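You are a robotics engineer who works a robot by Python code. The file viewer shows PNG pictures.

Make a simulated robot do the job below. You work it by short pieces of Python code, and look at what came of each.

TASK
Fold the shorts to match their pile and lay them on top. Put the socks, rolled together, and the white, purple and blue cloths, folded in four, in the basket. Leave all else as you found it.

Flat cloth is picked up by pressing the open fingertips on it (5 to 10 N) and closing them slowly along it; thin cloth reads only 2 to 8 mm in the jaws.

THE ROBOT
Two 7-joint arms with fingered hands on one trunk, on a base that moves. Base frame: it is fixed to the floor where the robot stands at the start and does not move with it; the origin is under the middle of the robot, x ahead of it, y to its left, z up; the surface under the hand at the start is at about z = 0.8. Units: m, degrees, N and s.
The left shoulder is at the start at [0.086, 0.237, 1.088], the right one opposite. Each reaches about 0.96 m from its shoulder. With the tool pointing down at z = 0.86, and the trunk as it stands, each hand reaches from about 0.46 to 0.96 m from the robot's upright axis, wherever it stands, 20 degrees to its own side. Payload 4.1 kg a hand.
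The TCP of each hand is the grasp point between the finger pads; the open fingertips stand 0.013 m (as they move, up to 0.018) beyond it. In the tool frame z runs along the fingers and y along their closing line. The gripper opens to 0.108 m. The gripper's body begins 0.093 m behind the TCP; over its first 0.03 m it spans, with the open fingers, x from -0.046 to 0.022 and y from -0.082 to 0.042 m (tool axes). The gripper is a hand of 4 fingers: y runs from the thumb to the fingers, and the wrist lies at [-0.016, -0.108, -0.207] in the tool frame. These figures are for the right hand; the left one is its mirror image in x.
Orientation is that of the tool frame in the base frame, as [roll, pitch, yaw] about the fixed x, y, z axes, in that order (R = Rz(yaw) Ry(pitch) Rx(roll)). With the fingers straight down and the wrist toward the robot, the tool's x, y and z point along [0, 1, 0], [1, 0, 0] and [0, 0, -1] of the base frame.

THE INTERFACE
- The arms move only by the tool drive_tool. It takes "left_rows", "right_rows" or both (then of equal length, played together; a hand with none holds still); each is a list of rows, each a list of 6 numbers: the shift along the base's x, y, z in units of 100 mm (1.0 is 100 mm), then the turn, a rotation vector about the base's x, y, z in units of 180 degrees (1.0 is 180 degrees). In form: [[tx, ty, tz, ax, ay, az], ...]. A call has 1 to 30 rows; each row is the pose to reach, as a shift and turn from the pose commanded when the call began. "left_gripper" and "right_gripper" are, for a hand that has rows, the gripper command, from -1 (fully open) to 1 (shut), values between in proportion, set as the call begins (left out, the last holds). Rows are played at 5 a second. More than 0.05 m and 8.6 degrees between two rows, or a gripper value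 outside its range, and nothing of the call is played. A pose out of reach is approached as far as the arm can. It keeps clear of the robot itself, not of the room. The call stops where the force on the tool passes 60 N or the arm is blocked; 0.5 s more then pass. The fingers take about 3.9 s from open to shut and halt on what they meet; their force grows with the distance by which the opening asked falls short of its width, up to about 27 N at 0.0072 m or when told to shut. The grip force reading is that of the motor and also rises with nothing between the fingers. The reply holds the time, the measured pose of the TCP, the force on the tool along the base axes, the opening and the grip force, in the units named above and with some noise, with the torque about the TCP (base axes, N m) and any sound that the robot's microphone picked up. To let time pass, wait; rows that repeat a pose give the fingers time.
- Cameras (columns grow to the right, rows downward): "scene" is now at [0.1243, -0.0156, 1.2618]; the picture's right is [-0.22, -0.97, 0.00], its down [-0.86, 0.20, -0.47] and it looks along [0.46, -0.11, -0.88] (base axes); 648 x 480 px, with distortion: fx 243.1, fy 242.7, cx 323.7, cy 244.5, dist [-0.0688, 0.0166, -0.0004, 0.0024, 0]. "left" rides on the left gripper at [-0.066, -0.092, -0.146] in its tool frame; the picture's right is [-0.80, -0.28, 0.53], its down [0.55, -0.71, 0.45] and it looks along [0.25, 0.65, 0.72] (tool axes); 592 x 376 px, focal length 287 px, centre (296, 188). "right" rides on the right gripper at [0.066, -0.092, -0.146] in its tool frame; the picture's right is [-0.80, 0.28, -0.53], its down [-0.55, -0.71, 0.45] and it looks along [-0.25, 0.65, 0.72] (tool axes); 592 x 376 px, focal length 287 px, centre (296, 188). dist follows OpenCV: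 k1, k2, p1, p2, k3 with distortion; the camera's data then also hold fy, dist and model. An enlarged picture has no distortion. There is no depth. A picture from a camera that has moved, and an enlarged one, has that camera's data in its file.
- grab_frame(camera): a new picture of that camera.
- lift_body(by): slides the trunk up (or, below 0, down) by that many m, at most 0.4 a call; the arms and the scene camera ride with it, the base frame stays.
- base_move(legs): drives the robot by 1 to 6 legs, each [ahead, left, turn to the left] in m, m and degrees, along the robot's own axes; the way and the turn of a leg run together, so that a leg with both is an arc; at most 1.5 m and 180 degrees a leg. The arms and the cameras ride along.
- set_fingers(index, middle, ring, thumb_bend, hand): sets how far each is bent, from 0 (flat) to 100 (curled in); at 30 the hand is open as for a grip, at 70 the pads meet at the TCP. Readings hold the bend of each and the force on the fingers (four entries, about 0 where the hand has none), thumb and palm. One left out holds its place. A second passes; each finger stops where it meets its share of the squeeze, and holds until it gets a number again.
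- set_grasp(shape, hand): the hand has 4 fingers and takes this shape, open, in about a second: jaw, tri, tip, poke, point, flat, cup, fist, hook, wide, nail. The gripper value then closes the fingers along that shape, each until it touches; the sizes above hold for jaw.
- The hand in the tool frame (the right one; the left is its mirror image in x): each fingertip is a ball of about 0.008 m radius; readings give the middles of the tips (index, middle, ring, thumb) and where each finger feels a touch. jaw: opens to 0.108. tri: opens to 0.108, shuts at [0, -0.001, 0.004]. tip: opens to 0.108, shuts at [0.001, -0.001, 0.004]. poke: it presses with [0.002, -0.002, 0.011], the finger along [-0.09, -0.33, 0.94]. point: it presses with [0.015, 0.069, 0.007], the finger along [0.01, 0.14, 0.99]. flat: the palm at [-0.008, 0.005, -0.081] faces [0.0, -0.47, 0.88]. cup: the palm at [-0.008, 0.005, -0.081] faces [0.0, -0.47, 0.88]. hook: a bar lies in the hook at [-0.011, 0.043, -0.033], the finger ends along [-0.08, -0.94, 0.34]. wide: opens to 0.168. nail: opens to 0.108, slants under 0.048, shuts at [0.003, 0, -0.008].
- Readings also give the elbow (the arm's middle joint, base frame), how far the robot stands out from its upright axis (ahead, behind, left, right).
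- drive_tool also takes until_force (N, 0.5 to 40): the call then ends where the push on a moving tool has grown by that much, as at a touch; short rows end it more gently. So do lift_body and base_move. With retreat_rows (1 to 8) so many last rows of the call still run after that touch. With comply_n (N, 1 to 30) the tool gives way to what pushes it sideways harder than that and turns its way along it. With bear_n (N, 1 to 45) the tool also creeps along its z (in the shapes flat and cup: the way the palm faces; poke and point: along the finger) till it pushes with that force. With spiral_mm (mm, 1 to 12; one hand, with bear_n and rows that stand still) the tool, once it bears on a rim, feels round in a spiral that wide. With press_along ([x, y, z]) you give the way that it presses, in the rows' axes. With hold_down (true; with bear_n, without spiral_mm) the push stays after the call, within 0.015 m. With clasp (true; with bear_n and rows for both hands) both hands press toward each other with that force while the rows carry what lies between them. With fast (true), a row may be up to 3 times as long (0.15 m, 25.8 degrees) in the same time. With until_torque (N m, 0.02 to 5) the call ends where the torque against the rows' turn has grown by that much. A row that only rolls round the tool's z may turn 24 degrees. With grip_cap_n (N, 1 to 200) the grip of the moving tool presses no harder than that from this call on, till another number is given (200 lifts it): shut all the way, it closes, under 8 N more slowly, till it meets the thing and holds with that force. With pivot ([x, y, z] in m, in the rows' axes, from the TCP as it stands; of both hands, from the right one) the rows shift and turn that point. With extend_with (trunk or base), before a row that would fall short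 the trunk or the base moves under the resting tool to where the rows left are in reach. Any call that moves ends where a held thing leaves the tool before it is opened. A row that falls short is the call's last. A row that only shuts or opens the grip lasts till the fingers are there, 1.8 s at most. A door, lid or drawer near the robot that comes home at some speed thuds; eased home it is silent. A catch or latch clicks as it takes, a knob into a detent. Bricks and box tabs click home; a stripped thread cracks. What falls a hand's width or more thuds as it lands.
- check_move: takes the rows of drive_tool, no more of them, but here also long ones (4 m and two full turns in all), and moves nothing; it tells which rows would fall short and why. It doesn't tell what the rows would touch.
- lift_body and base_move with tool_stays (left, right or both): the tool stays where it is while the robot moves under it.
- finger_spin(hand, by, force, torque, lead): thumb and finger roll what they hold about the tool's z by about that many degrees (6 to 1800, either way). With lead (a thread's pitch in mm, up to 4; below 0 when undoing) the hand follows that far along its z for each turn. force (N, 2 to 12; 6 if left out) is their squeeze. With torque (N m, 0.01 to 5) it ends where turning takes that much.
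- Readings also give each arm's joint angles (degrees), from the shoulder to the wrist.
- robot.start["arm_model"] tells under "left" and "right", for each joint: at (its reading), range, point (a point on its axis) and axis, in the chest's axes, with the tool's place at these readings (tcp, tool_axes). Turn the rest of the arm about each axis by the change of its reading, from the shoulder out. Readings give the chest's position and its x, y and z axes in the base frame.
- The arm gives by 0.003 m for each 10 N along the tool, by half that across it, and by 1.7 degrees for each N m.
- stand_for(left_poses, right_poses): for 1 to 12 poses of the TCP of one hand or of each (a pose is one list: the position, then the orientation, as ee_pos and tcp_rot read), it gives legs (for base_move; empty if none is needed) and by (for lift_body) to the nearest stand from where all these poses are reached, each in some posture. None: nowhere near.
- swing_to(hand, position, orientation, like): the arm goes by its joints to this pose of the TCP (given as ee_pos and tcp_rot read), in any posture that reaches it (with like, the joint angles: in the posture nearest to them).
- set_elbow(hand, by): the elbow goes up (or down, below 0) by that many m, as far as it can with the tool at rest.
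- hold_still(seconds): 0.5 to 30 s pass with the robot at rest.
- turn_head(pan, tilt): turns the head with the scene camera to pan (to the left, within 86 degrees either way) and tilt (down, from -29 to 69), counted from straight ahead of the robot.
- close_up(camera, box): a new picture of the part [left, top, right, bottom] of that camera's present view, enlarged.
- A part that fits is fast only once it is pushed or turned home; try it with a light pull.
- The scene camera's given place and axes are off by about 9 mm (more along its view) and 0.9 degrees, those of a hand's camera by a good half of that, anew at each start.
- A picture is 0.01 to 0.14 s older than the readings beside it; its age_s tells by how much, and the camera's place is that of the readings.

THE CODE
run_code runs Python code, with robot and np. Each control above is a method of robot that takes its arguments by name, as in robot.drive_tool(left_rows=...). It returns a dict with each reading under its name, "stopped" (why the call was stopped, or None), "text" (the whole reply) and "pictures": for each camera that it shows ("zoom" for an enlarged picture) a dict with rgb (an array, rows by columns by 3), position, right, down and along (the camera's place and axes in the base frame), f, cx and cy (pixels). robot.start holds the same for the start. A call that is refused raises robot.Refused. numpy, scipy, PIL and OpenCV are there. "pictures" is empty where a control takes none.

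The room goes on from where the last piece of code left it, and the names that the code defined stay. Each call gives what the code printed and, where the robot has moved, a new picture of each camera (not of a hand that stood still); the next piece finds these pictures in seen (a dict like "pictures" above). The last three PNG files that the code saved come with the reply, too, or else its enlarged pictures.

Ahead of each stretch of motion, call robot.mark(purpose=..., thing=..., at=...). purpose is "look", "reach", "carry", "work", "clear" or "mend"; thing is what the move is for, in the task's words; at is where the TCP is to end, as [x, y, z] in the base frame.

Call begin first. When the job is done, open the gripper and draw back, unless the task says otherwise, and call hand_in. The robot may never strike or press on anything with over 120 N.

Request:
begin()

```text
The code runs in /workdir/runs/start0.
t: 0.0
left_ee_pos: [0.6086, 0.2906, 0.9675]
left_tcp_rot: [179.9, 0.1, 90.1]
left_contact_force: [0.0, 0.0, 0.0]
left_wrist_torque: [0.0, 0.0, 0.0]
left_gripper_width: 0.1078
left_grasp_force: 0.1
left_shape: jaw
left_bend: [30.0, 30.0, 30.0, 30.0]
left_finger forces: [0.0, 0.0, 0.1, 0.0, 0.0, 0.1]
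left_fingertips: [[-0.0093, 0.0612, 0.0037], [0.0096, 0.0619, 0.004], [0.0283, 0.0629, 0.0], [0.0067, -0.061, 0.0015]]
left_joint angles: [47.0, 62.3, -25.6, 128.2, 56.4, -97.5, 58.0]
left_elbow: [0.31, 0.537, 1.003]
right_ee_pos: [0.6434, -0.2507, 0.9127]
right_tcp_rot: [-179.9, 0.0, 90.0]
right_contact_force: [0.0, 0.0, 0.0]
right_wrist_torque: [0.0, 0.0, 0.0]
right_gripper_width: 0.1078
right_grasp_force: 0.2
right_shape: jaw
right_bend: [30.0, 30.0, 30.0, 30.0]
right_finger forces: [0.0, 0.1, 0.0, 0.0, 0.0, 0.1]
right_fingertips: [[0.0092, 0.0606, 0.0042], [-0.0097, 0.0608, 0.0039], [-0.0279, 0.0622, -0.0003], [-0.0067, -0.0604, 0.0016]]
right_joint angles: [51.3, 59.9, -40.7, 123.1, 49.4, -89.2, 62.9]
right_elbow: [0.332, -0.52, 1.003]
trunk travel left (down, up): [-0.588, 0.352]
robot x, y, heading: [-0.0018, 0.0008, -0.1]
stands out: [0.72, 0.29, 0.62, 0.6]
chest position: [0.0043, 0.0001, 1.0814]
chest axes: [[1.0, 0.0, -0.004], [0.0, 1.0, -0.0001], [0.004, 0.0001, 1.0]]
head pan, tilt: [-12.9, 61.5]
at 0 s; pictures: scene, right, left
```

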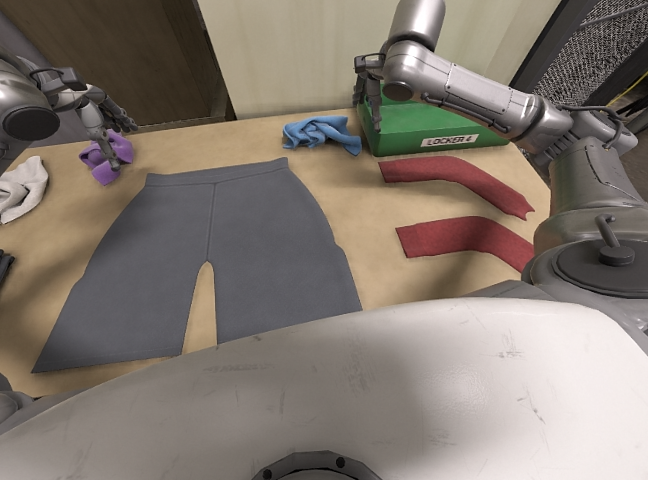

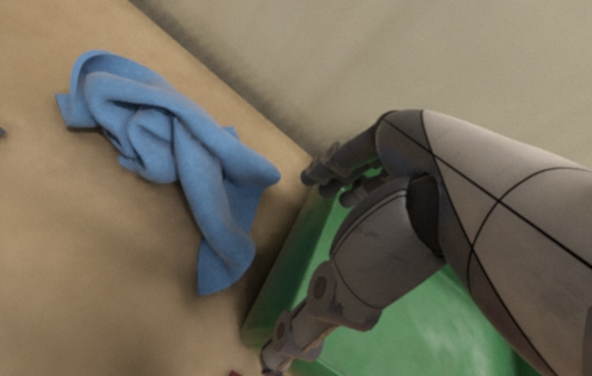

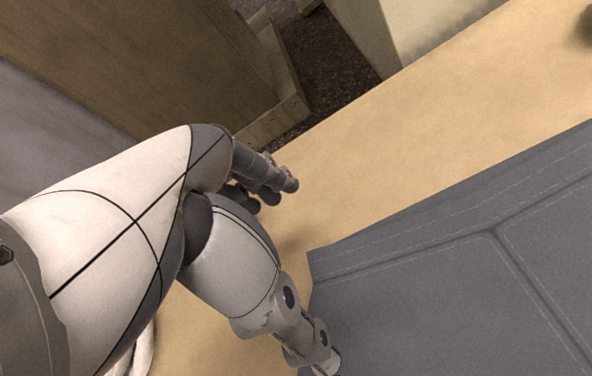

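```python
print(robot.start.keys())
for k,v in robot.start.items():
    if k not in('pictures','text'): print(k,v)
for c,p in robot.start['pictures'].items():
    print(c,{k:(v if k!='rgb' else v.shape) for k,v in p.items()})
from PIL import Image
im=Image.fromarray(robot.start['pictures']['scene']['rgb']).resize((1296,960),Image.LANCZOS); im.save('s0.png')
```

```text
dict_keys(['stopped', 'text', 't', 'left_ee_pos', 'left_tcp_rot', 'left_contact_force', 'left_wrist_torque', 'left_gripper_width', 'left_grasp_force', 'left_shape', 'left_bend', 'left_finger forces', 'left_fingertips', 'left_joint angles', 'left_elbow', 'right_ee_pos', 'right_tcp_rot', 'right_contact_force', 'right_wrist_torque', 'right_gripper_width', 'right_grasp_force', 'right_shape', 'right_bend', 'right_finger forces', 'right_fingertips', 'right_joint angles', 'right_elbow', 'trunk travel left (down, up)', 'robot x, y, heading', 'stands out', 'chest position', 'chest axes', 'head pan, tilt', 'pictures', 'arm_model'])
stopped None
t 0.0
left_ee_pos [0.6086, 0.2906, 0.9675]
left_tcp_rot [179.9, 0.1, 90.1]
left_contact_force [0.0, 0.0, 0.0]
left_wrist_torque [0.0, 0.0, 0.0]
left_gripper_width 0.1078
left_grasp_force 0.1
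left_shape jaw
left_bend [30.0, 30.0, 30.0, 30.0]
left_finger forces [0.0, 0.0, 0.1, 0.0, 0.0, 0.1]
left_fingertips [[-0.0093, 0.0612, 0.0037], [0.0096, 0.0619, 0.004], [0.0283, 0.0629, 0.0], [0.0067, -0.061, 0.0015]]
left_joint angles [47.0, 62.3, -25.6, 128.2, 56.4, -97.5, 58.0]
left_elbow [0.31, 0.537, 1.003]
right_ee_pos [0.6434, -0.2507, 0.9127]
right_tcp_rot [-179.9, 0.0, 90.0]
right_contact_force [0.0, 0.0, 0.0]
right_wrist_torque [0.0, 0.0, 0.0]
right_gripper_width 0.1078
right_grasp_force 0.2
right_shape jaw
right_bend [30.0, 30.0, 30.0, 30.0]
right_finger forces [0.0, 0.1, 0.0, 0.0, 0.0, 0.1]
right_fingertips [[0.0092, 0.0606, 0.0042], [-0.0097, 0.0608, 0.0039], [-0.0279, 0.0622, -0.0003], [-0.0067, -0.0604, 0.0016]]
right_joint angles [51.3, 59.9, -40.7, 123.1, 49.4, -89.2, 62.9]
right_elbow [0.332, -0.52, 1.003]
trunk travel left (down, up) [-0.588, 0.352]
robot x, y, heading [-0.0018, 0.0008, -0.1]
stands out [0.72, 0.29, 0.62, 0.6]
chest position [0.0043, 0.0001, 1.0814]
chest axes [[1.0, 0.0, -0.004], [0.0, 1.0, -0.0001], [0.004, 0.0001, 1.0]]
head pan, tilt [-12.9, 61.5]
arm_model {'left': {'at': [47.01, 62.25, -25.57, 128.18, 56.35, -97.54, 58.02], 'range': [[-66.0, 170.0], [-23.0, 147.0], [-147.0, 147.0], [2.0, 144.0], [-164.0, 164.0], [-115.0, 115.0], [-172.0, 172.0]], 'point': [[0.0657, 0.1655, 0.0006], [0.0816, 0.2371, 0.0073], [0.141, 0.3311, -0.0213], [0.3062, 0.5371, -0.0771], [0.3711, 0.4604, -0.0317], [0.4908, 0.3065, 0.0972], [0.5243, 0.3065, 0.0536]], 'axis': [[0.0012, -0.9553, -0.2956], [0.6791, -0.2162, 0.7015], [-0.5177, -0.8186, 0.2488], [0.1763, -0.3866, -0.9052], [-0.3382, 0.8399, -0.4246], [-0.6718, -0.5314, -0.516], [-0.6089, -0.0005, 0.7933]], 'slides': [False, False, False, False, False, False, False], 'tcp': [0.6009, 0.2903, -0.1088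], 'tool_axes': [[-0.002, 1.0, -0.0009], [1.0, 0.002, 0.0089], [0.0089, -0.0009, -1.0]]}, 'right': {'at': [51.32, 59.91, -40.67, 123.13, 49.44, -89.19, 62.86], 'range': [[-66.0, 170.0], [-23.0, 147.0], [-147.0, 147.0], [2.0, 144.0], [-164.0, 164.0], [-115.0, 115.0], [-172.0, 172.0]], 'point': [[0.0657, -0.1658, 0.0005], [0.0826, -0.237, 0.0084], [0.1486, -0.327, -0.0187], [0.3284, -0.5197, -0.0768], [0.3969, -0.437, -0.0521], [0.5264, -0.2671, 0.0428], [0.5598, -0.2671, -0.0009]], 'axis': [[-0.0012, -0.9554, 0.2954], [-0.622, -0.2306, -0.7483], [0.5744, -0.7838, -0.236], [0.0018, -0.287, 0.9579], [0.3716, 0.8895, 0.2658], [0.7065, -0.4567, 0.5406], [0.6074, -0.0005, -0.7944]], 'slides': [False, False, False, False, False, False, False], 'tcp': [0.6361, -0.2509, -0.1634], 'tool_axes': [[0.0009, 1.0, 0.0], [1.0, -0.0009, 0.0071], [0.0071, 0.0, -1.0]]}}
scene {'position': array([ 0.1243, -0.0156,  1.2618]), 'right': array([-0.2227, -0.9749,  0.001 ]), 'down': array([-0.8586,  0.1956, -0.4738]), 'along': array([ 0.4617, -0.1064, -0.8806]), 'f': 243.1, 'cx': 323.7, 'cy': 244.5, 'fy': 242.7, 'dist': array([-0.0688,  0.0166, -0.0004,  0.0024,  0.    ]), 'model': 'radial', 'age_s': 0.016, 'rgb': (480, 648, 3)}
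right {'position': array([ 0.5511, -0.185 ,  1.0579]), 'right': array([ 0.2836, -0.7984,  0.5312]), 'down': array([-0.7079, -0.548 , -0.4457]), 'along': array([ 0.647 , -0.2496, -0.7206]), 'f': 287.4, 'cx': 296.0, 'cy': 188.0, 'age_s': 0.037, 'rgb': (376, 592, 3)}
left {'position': array([0.5157, 0.2259, 1.1124]), 'right': array([-0.2828, -0.7985, -0.5315]), 'down': array([-0.7068,  0.5481, -0.4473]), 'along': array([ 0.6485,  0.2492, -0.7193]), 'f': 287.4, 'cx': 296.0, 'cy': 188.0, 'age_s': 0.043, 'rgb': (376, 592, 3)}
at 0 s; pictures: s0.png
```

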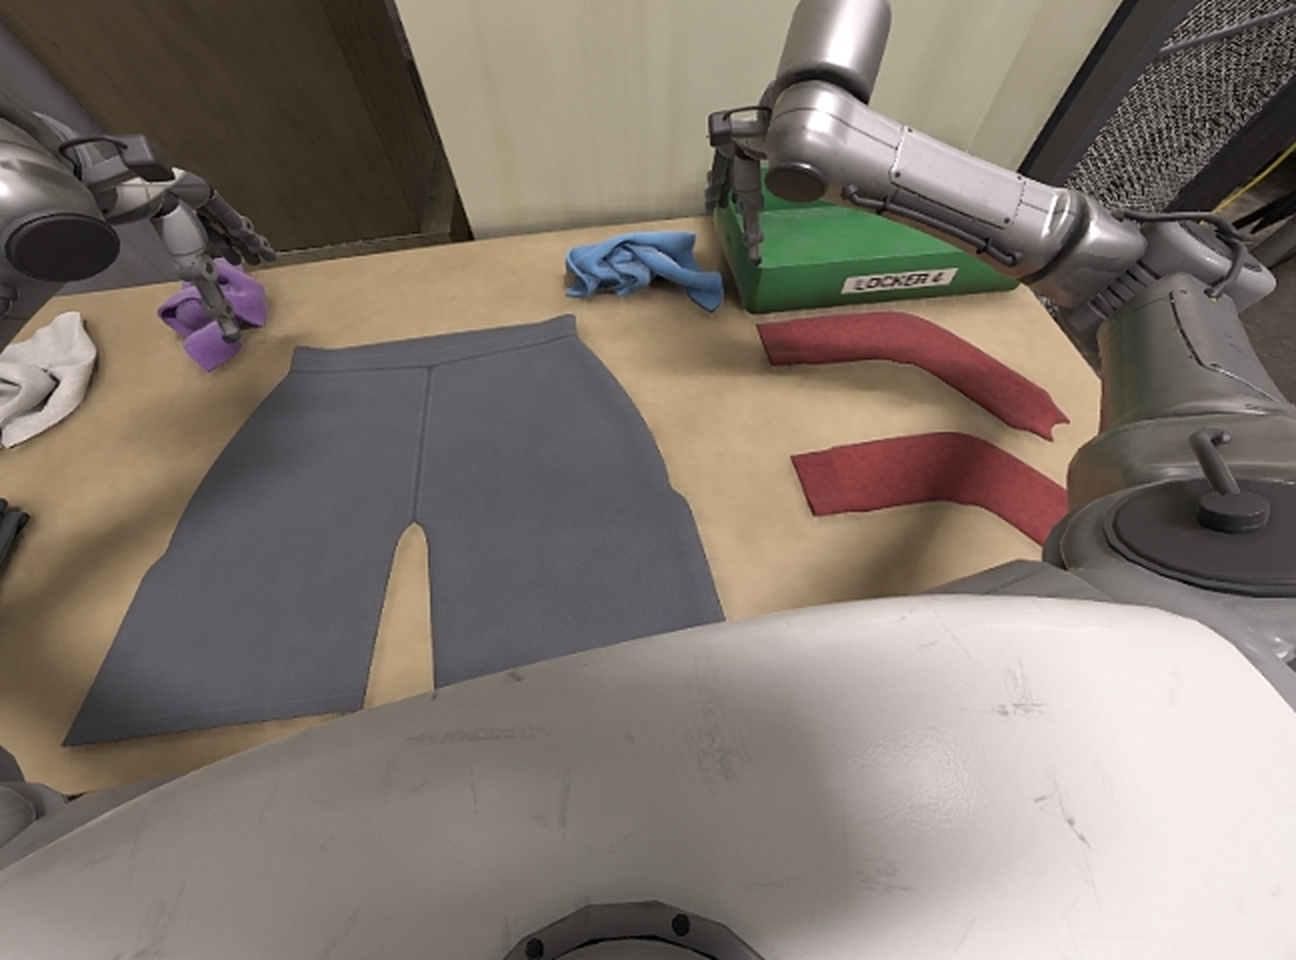

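```python
import cv2
from PIL import Image, ImageDraw
from scipy.spatial.transform import Rotation as Rot
TZ=0.8
def proj(p,P):
    P=np.asarray(P,float); d=P-p['position']
    x=d@p['right']; y=d@p['down']; z=d@p['along']
    z=np.where(z<1e-3,1e-3,z)
    x=x/z;y=y/z
    if 'dist' in p and p['dist'] is not None:
        k1,k2,p1,p2,k3=p['dist']; r2=x*x+y*y
        rad=1+k1*r2+k2*r2**2+k3*r2**3
        x,y=x*rad+2*p1*x*y+p2*(r2+2*x*x), y*rad+p1*(r2+2*y*y)+2*p2*x*y
    return np.stack([p['f']*x+p['cx'],p.get('fy',p['f'])*y+p['cy']],-1)
def ray(p,u,v):
    if 'dist' in p and p['dist'] is not None:
        K=np.array([[p['f'],0,p['cx']],[0,p.get('fy',p['f']),p['cy']],[0,0,1]])
        x,y=cv2.undistortPointsIter(np.array([[[u,v]]],float),K,np.array(p['dist']),None,None,(3,100,1e-9))[0,0]
    else:
        x,y=(u-p['cx'])/p['f'],(v-p['cy'])/p['f']
    d=p['right']*x+p['down']*y+p['along']; return d/np.linalg.norm(d)
def px2w(p,u,v,z=None):
    z=TZ if z is None else z
    d=ray(p,u,v); t=(z-p['position'][2])/d[2]; return p['position']+t*d
def topdown(p,xr=(0.1,0.9),yr=(-0.8,0.9),res=0.00125,z=None,grid=0.05,name=None):
    z=TZ if z is None else z
    xs=np.arange(xr[1],xr[0],-res); ys=np.arange(yr[1],yr[0],-res)
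    X,Y=np.meshgrid(xs,ys,indexing='ij'); P=np.stack([X,Y,np.full_like(X,z)],-1)
    uv=proj(p,P).astype(np.float32)
    im=cv2.remap(p['rgb'],uv[...,0],uv[...,1],cv2.INTER_CUBIC)
    raw=im.copy()
    if grid:
        ov=im.copy()
        for x in np.arange(np.ceil(xr[0]/grid-1e-6)*grid,xr[1]+1e-6,grid):
            r=int(round((xr[1]-x)/res)); cv2.line(ov,(0,r),(im.shape[1],r),(255,255,0),1)
        for y in np.arange(np.ceil(yr[0]/grid-1e-6)*grid,yr[1]+1e-6,grid):
            c=int(round((yr[1]-y)/res)); cv2.line(ov,(c,0),(c,im.shape[0]),(255,255,0),1)
        im=cv2.addWeighted(im,0.78,ov,0.22,0)
        for x in np.arange(np.ceil(xr[0]/grid-1e-6)*grid,xr[1]+1e-6,grid):
            r=int(round((xr[1]-x)/res)); cv2.putText(im,'%.2f'%x,(2,r-2),0,0.38,(0,255,255),1)
        for y in np.arange(np.ceil(yr[0]/grid-1e-6)*grid,yr[1]+1e-6,grid):
            c=int(round((yr[1]-y)/res)); cv2.putText(im,'%.2f'%y,(c-14,11),0,0.33,(0,255,255),1)
    if name: Image.fromarray(im).save(name)
    return im
def big(p,name,s=2):
    a=p['rgb']; Image.fromarray(a).resize((a.shape[1]*s,a.shape[0]*s),Image.LANCZOS).save(name)
p0=robot.start['pictures']['scene']
robot.mark(purpose='look',thing='pile of shorts and cloths')
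r=robot.turn_head(pan=42,tilt=52)
print(r['text'])
p1=robot.grab_frame(camera='scene')['pictures']['scene']
big(p1,'s1.png')
topdown(p0,name='t0.png'); topdown(p1,xr=(0.0,0.9),yr=(-0.3,1.2),name='t1.png')
```

```text
t: 1.6
left_ee_pos: [0.6087, 0.291, 0.9675]
left_tcp_rot: [180.0, 0.1, 90.1]
left_contact_force: [0.1, -0.3, -0.1]
left_wrist_torque: [0.03, 0.0, 0.02]
left_gripper_width: 0.1078
left_grasp_force: 0.0
left_shape: jaw
left_bend: [30.0, 30.0, 30.0, 30.0]
left_finger forces: [0.1, 0.0, 0.1, 0.0, 0.1, 0.1]
left_fingertips: [[-0.0093, 0.0612, 0.0037], [0.0096, 0.0619, 0.004], [0.0283, 0.0629, 0.0], [0.0067, -0.061, 0.0015]]
left_joint angles: [47.0, 62.3, -25.5, 128.1, 56.4, -97.5, 58.0]
left_elbow: [0.31, 0.537, 1.003]
right_ee_pos: [0.6434, -0.2504, 0.9127]
right_tcp_rot: [-179.9, 0.0, 90.0]
right_contact_force: [0.1, -0.7, 0.2]
right_wrist_torque: [0.09, 0.03, 0.05]
right_gripper_width: 0.1078
right_grasp_force: 0.0
right_shape: jaw
right_bend: [30.0, 30.0, 30.0, 30.0]
right_finger forces: [0.0, 0.0, 0.0, 0.1, 0.0, 0.0]
right_fingertips: [[0.0092, 0.0606, 0.0042], [-0.0097, 0.0608, 0.0039], [-0.0279, 0.0622, -0.0003], [-0.0067, -0.0604, 0.0016]]
right_joint angles: [51.4, 59.9, -40.7, 123.1, 49.5, -89.3, 62.9]
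right_elbow: [0.333, -0.519, 1.003]
trunk travel left (down, up): [-0.588, 0.352]
robot x, y, heading: [-0.0018, 0.0008, -0.1]
stands out: [0.72, 0.29, 0.62, 0.6]
chest position: [0.0043, 0.0001, 1.0814]
chest axes: [[1.0, 0.0, -0.004], [0.0, 1.0, -0.0002], [0.004, 0.0002, 1.0]]
head pan, tilt: [41.9, 52.1]
at 2 s; pictures: scene, s1.png, t0.png, t1.png
```

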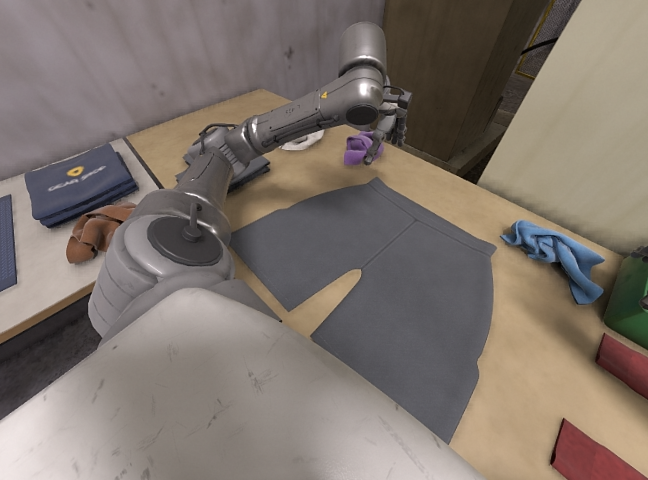

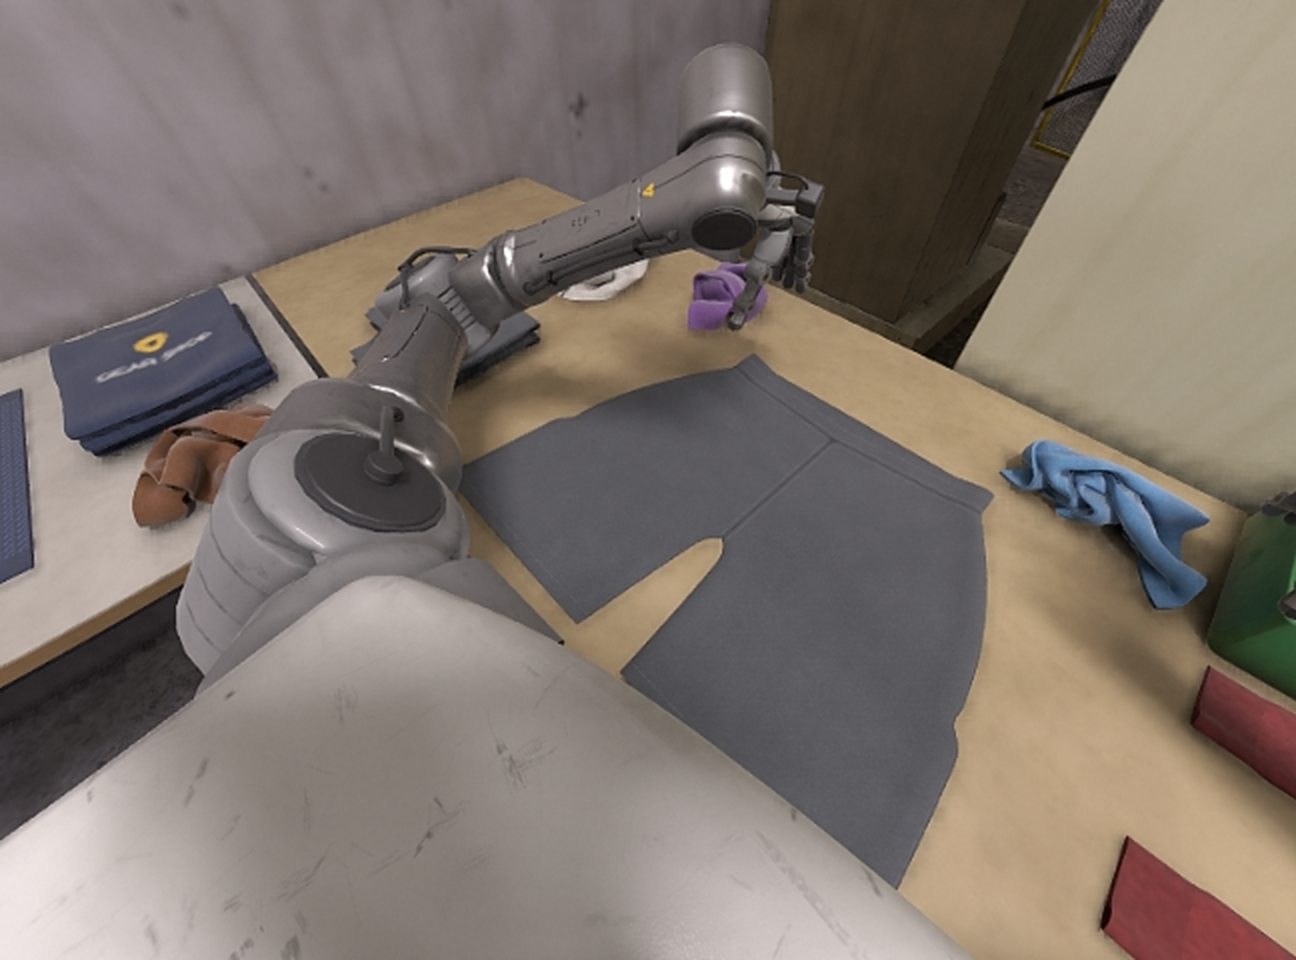

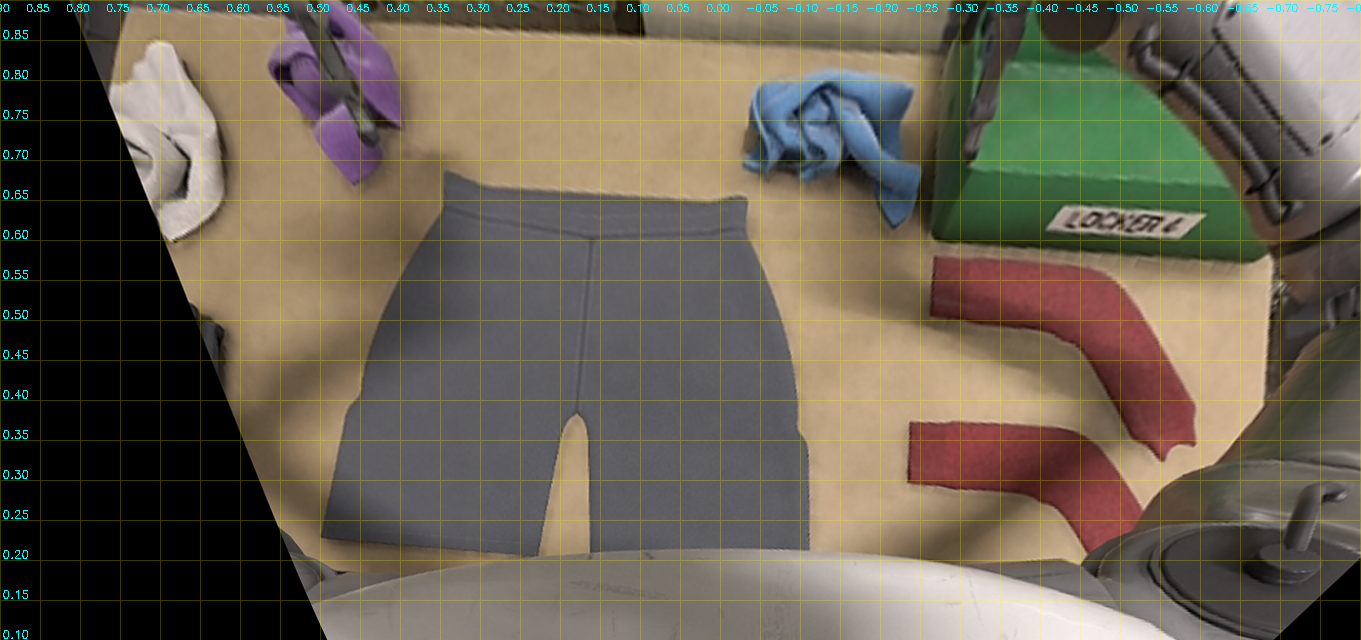

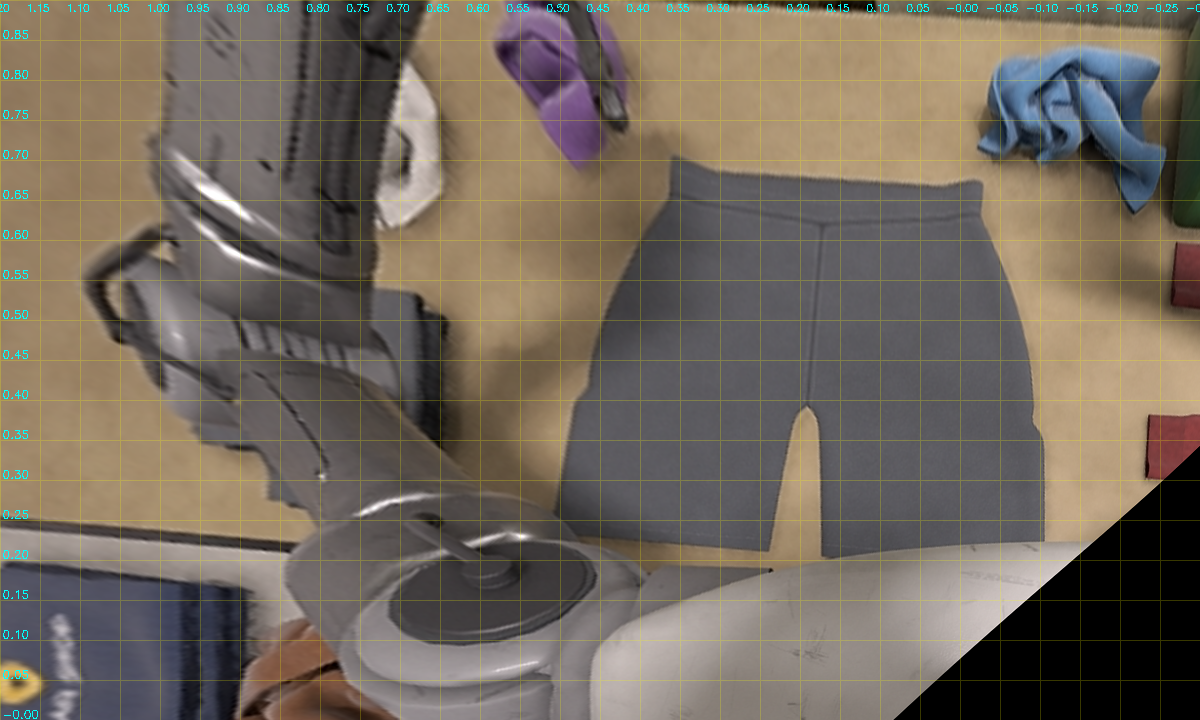

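```python
def tri(obs):
    A=np.zeros((3,3));b=np.zeros(3)
    for p,u,v in obs:
        d=ray(p,u,v);M=np.eye(3)-np.outer(d,d);A+=M;b+=M@p['position']
    X=np.linalg.solve(A,b)
    return X,[np.round(proj(p,X)-[u,v],1) for p,u,v in obs]
pl=robot.start['pictures']['left'];pr=robot.start['pictures']['right']
print(p1['position'],p1['along'])
print(tri([(p0,215,183.5),(pl,491,233)]))
print(tri([(p1,416.5,220),(pl,491,233)]))
print(tri([(p0,147.5,173),(pl,308,251)]))
print(tri([(p1,376,177),(pl,308,251)]))
print(tri([(p0,357,156),(pr,199,296)]))
print(tri([(p1,579,304),(pr,199,296)]))
topdown(pl,xr=(0.4,1.0),yr=(-0.2,0.6),res=0.001,name='tl.png')
topdown(pr,xr=(0.4,1.0),yr=(-0.6,0.2),res=0.001,name='tr.png')
z=robot.close_up(camera='scene',box=[160,110,340,230])
Image.fromarray(z['pictures']['zoom']['rgb']).save('z.png')
```

```text
[0.1168 0.0555 1.2745] [ 0.4546  0.4099 -0.7908]
(array([0.61482723, 0.16622474, 0.78525364]), [array([-0.3,  0.3]), array([ 0.3, -1. ])])
(array([0.60799503, 0.16980168, 0.80871078]), [array([-0.7,  0. ]), array([ 0.8, -1.7])])
(array([0.70418852, 0.3565477 , 0.78448458]), [array([-0.2,  0.1]), array([ 0.3, -0.4])])
(array([0.68771967, 0.34875489, 0.81161676]), [array([0.8, 0.3]), array([-1.5,  1.4])])
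(array([ 0.62412769, -0.22864463,  0.78853196]), [array([1.3, 0. ]), array([-2.7, -2.9])])
(array([ 0.62052769, -0.22105   ,  0.8107026 ]), [array([3.6, 3.1]), array([-5.6, -7.9])])
at 2 s; pictures: tl.png, tr.png, z.png
```

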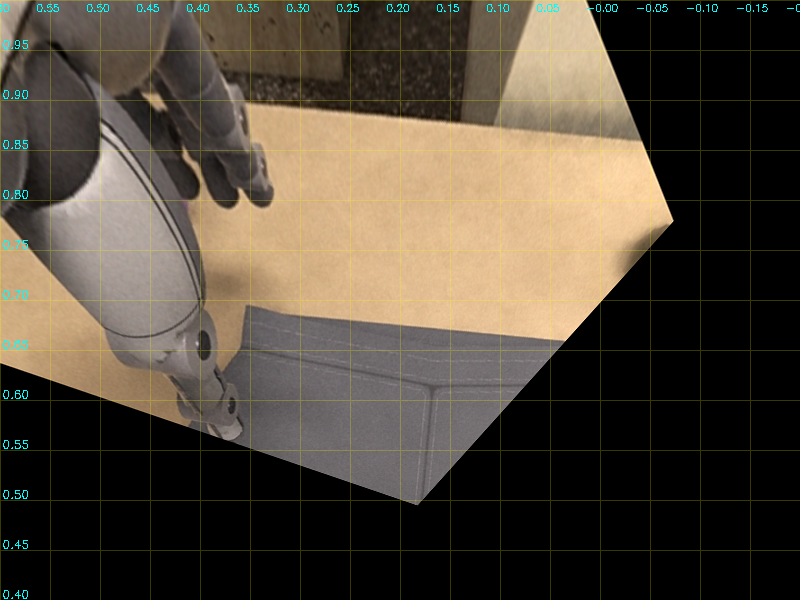

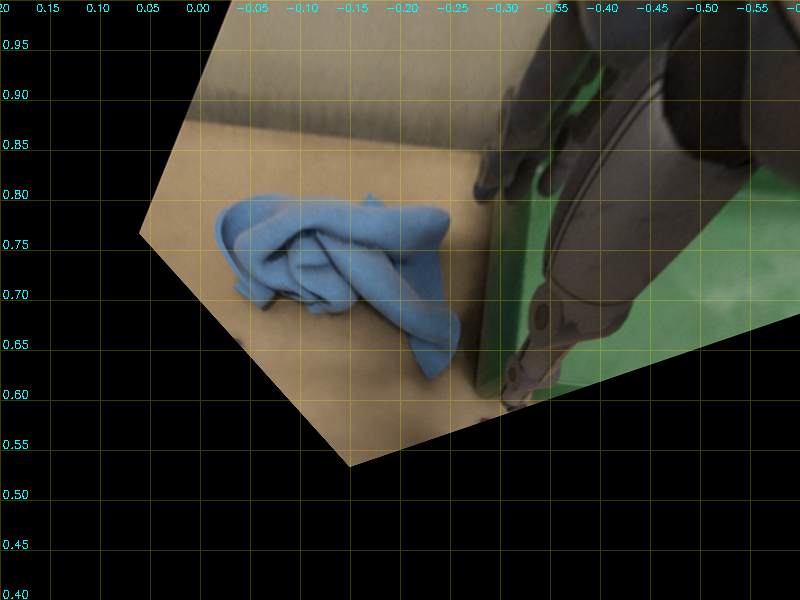

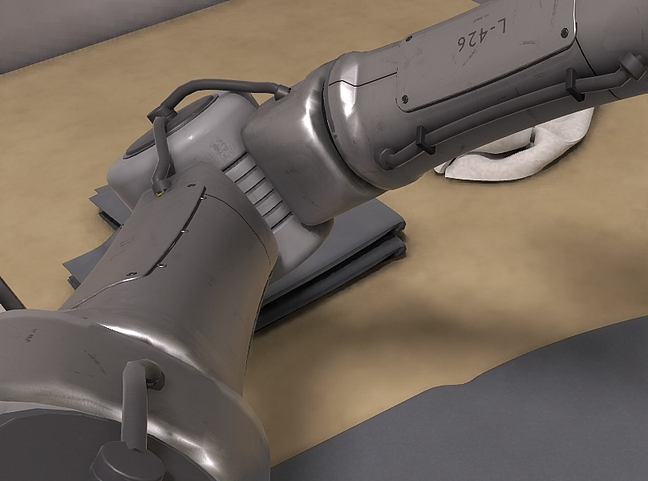

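```python
robot.mark(purpose='look',thing='basket and the room around the table')
r=robot.turn_head(pan=86,tilt=40)
p2=robot.grab_frame(camera='scene')['pictures']['scene']; big(p2,'s2.png')
r=robot.turn_head(pan=-55,tilt=42)
p3=robot.grab_frame(camera='scene')['pictures']['scene']; big(p3,'s3.png')
```

```text
at 6 s; pictures: scene, s2.png, s3.png
```

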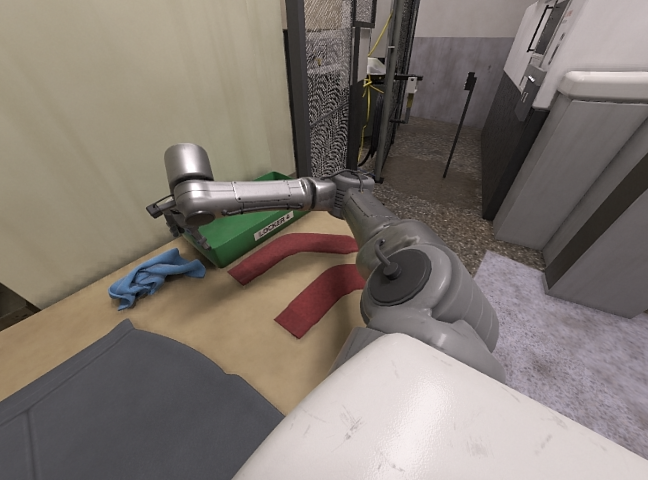

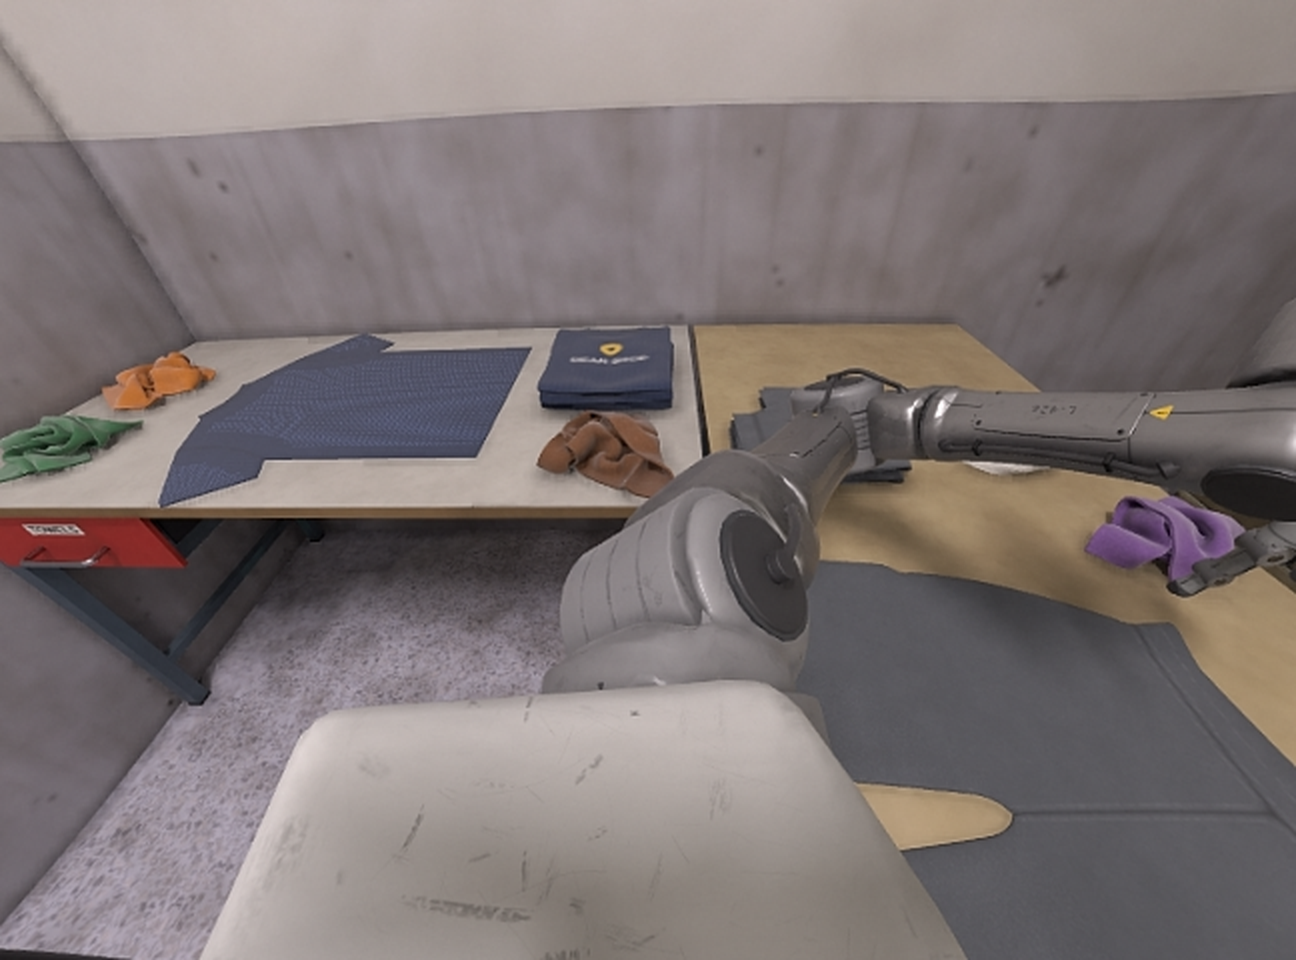

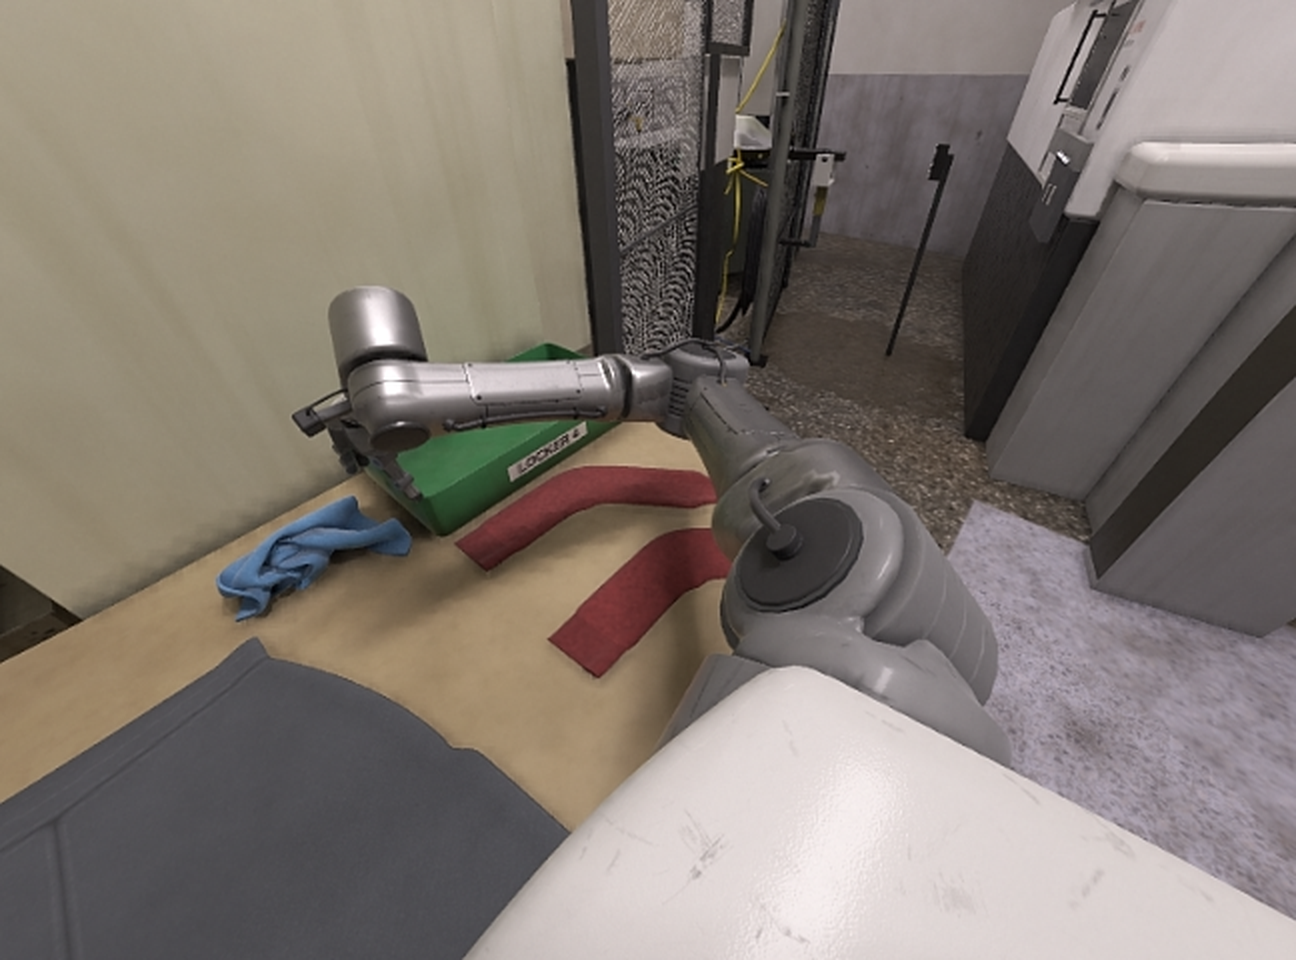

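```python
topdown(p2,xr=(-1.3,1.0),yr=(-0.2,1.6),res=0.0025,grid=0.1,name='t2.png')
topdown(p3,xr=(-1.3,1.0),yr=(-2.0,0.3),res=0.0025,z=0.0,grid=0.1,name='t3.png')
topdown(p2,xr=(-1.5,1.0),yr=(-0.2,1.8),res=0.0025,z=0.0,grid=0.1,name='t4.png')
```

```text
at 6 s; pictures: t2.png, t3.png, t4.png
```

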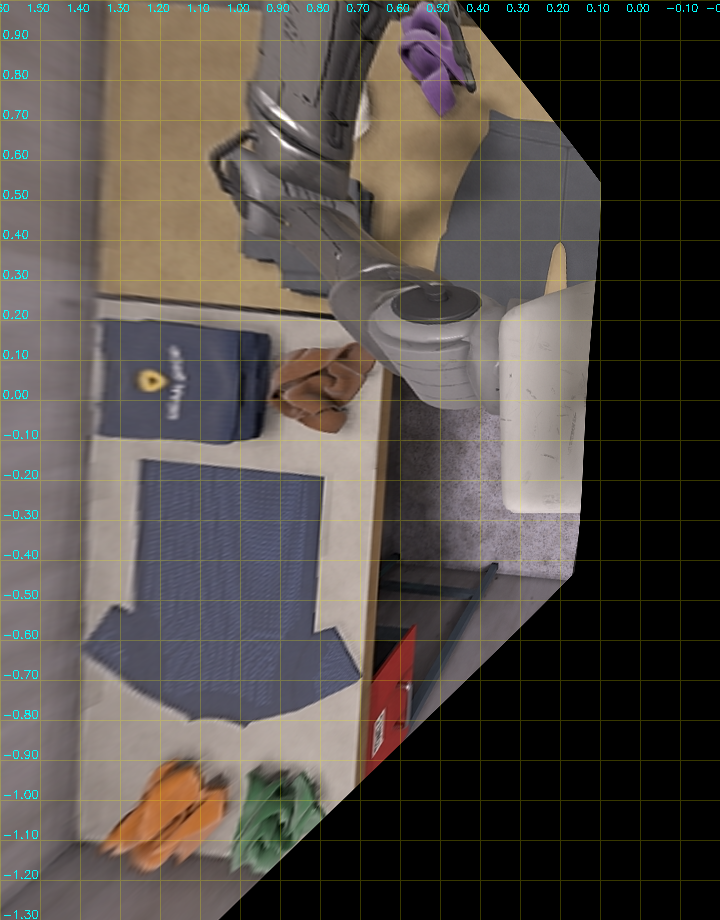

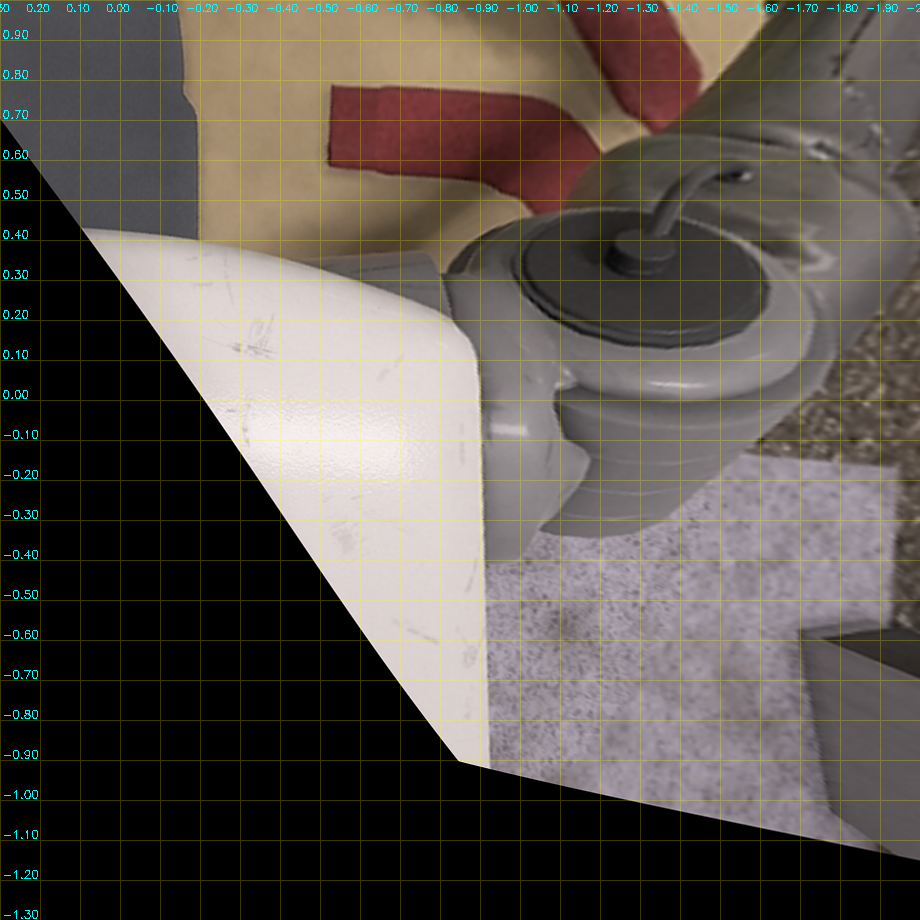

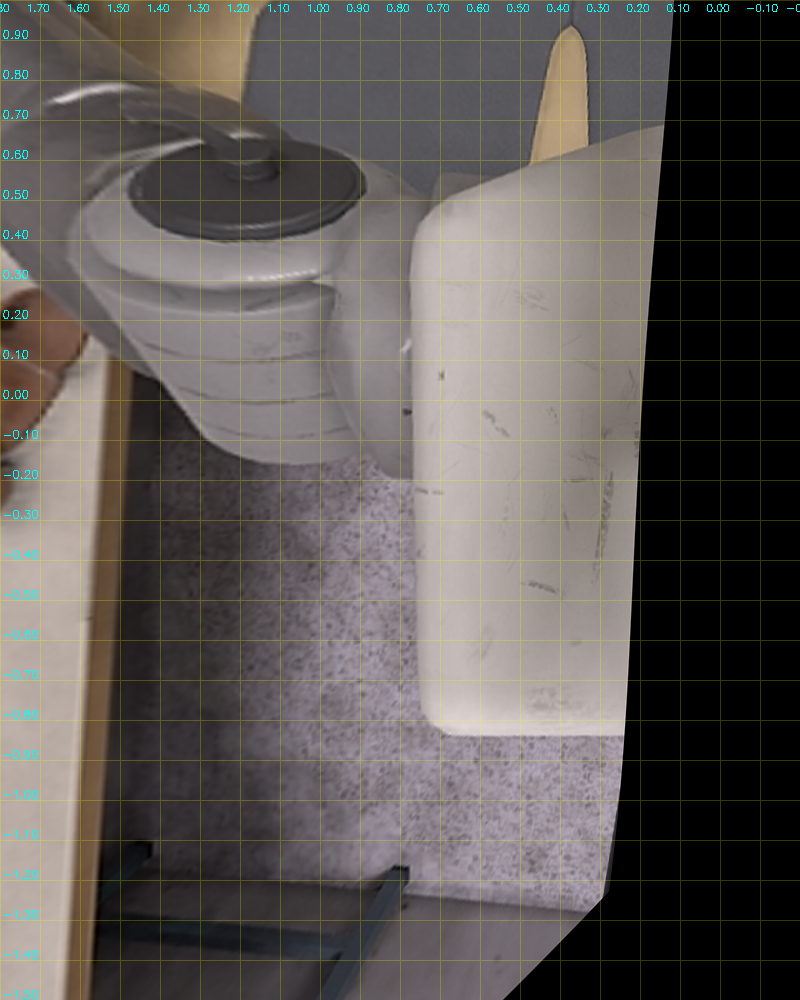

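```python
AM=robot.start['arm_model']
def fk(side,q):
    m=AM[side]; R=np.eye(3); t=np.zeros(3); pts=[]; axs=[]
    for i in range(7):
        a=np.array(m['axis'][i]);p=np.array(m['point'][i])
        pts.append(R@p+t); axs.append(R@a)
        Ri=Rot.from_rotvec(a/np.linalg.norm(a)*np.radians(q[i]-m['at'][i])).as_matrix()
        t=t+R@(p-Ri@p); R=R@Ri
    return R@np.array(m['tcp'])+t, R@np.array(m['tool_axes']).T, np.array(pts), np.array(axs)
for s in ('left','right'):
    P,Rm,pts,axs=fk(s,AM[s]['at'])
    print(s,P,np.round(Rm,2)); print(np.round(np.linalg.norm(np.diff(pts,axis=0),axis=1),3))
    print('wrist in tool',np.round((pts-P)@Rm,3)[-2:], 'j7 axis in tool',np.round(axs[-1]@Rm,3))
print(robot.check_move(left_rows=[[-2,0,-1.5,0,0,0],[-3,0,-1.5,0,0,0],[-3,-2,-1.5,0,0,0],[-2,-4,-1.5,0,0,0]])['text'])
print(robot.stand_for(left_poses=[[0.22,-0.09,0.81,180,0,135],[0.24,0.48,0.81,180,0,135]],right_poses=[[0.65,-0.02,0.81,180,0,135],[0.68,0.34,0.81,180,0,135]]))
```

```text
left [ 0.6009  0.2903 -0.1088] [[-0.    1.    0.01]
 [ 1.    0.   -0.  ]
 [-0.    0.01 -1.  ]]
[0.074 0.115 0.27  0.11  0.234 0.055]
wrist in tool [[ 0.016 -0.108 -0.207]
 [ 0.016 -0.075 -0.163]] j7 axis in tool [ 0.    -0.602 -0.799]
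right [ 0.6361 -0.2509 -0.1634] [[ 0.    1.    0.01]
 [ 1.   -0.    0.  ]
 [ 0.    0.01 -1.  ]]
[0.074 0.115 0.27  0.11  0.234 0.055]
wrist in tool [[-0.016 -0.108 -0.207]
 [-0.016 -0.075 -0.163]] j7 axis in tool [0.    0.602 0.799]
left hand would fall short: row 1, 2, 3, 4 (row 1: joint 4, 6 at its end (1 is at the shoulder); short by 0.129 m and 0.0 degrees; another posture of the arm reaches the last pose; with extend_with the robot looks for a place from which the rows are in reach)
left fingertips at the last pose, as now bent (base frame): [[0.469, -0.118, 0.815], [0.469, -0.099, 0.815], [0.469, -0.081, 0.819], [0.346, -0.103, 0.816]]
{'stopped': None, 'text': 'legs: [[0.0, 0.15, 0.0], [0.0, 0.0, 90.0]]\nby: 0.0', 'legs': [[0.0, 0.15, 0.0], [0.0, 0.0, 90.0]], 'by': 0.0, 'pictures': {}}
at 6 s; pictures: scene
```

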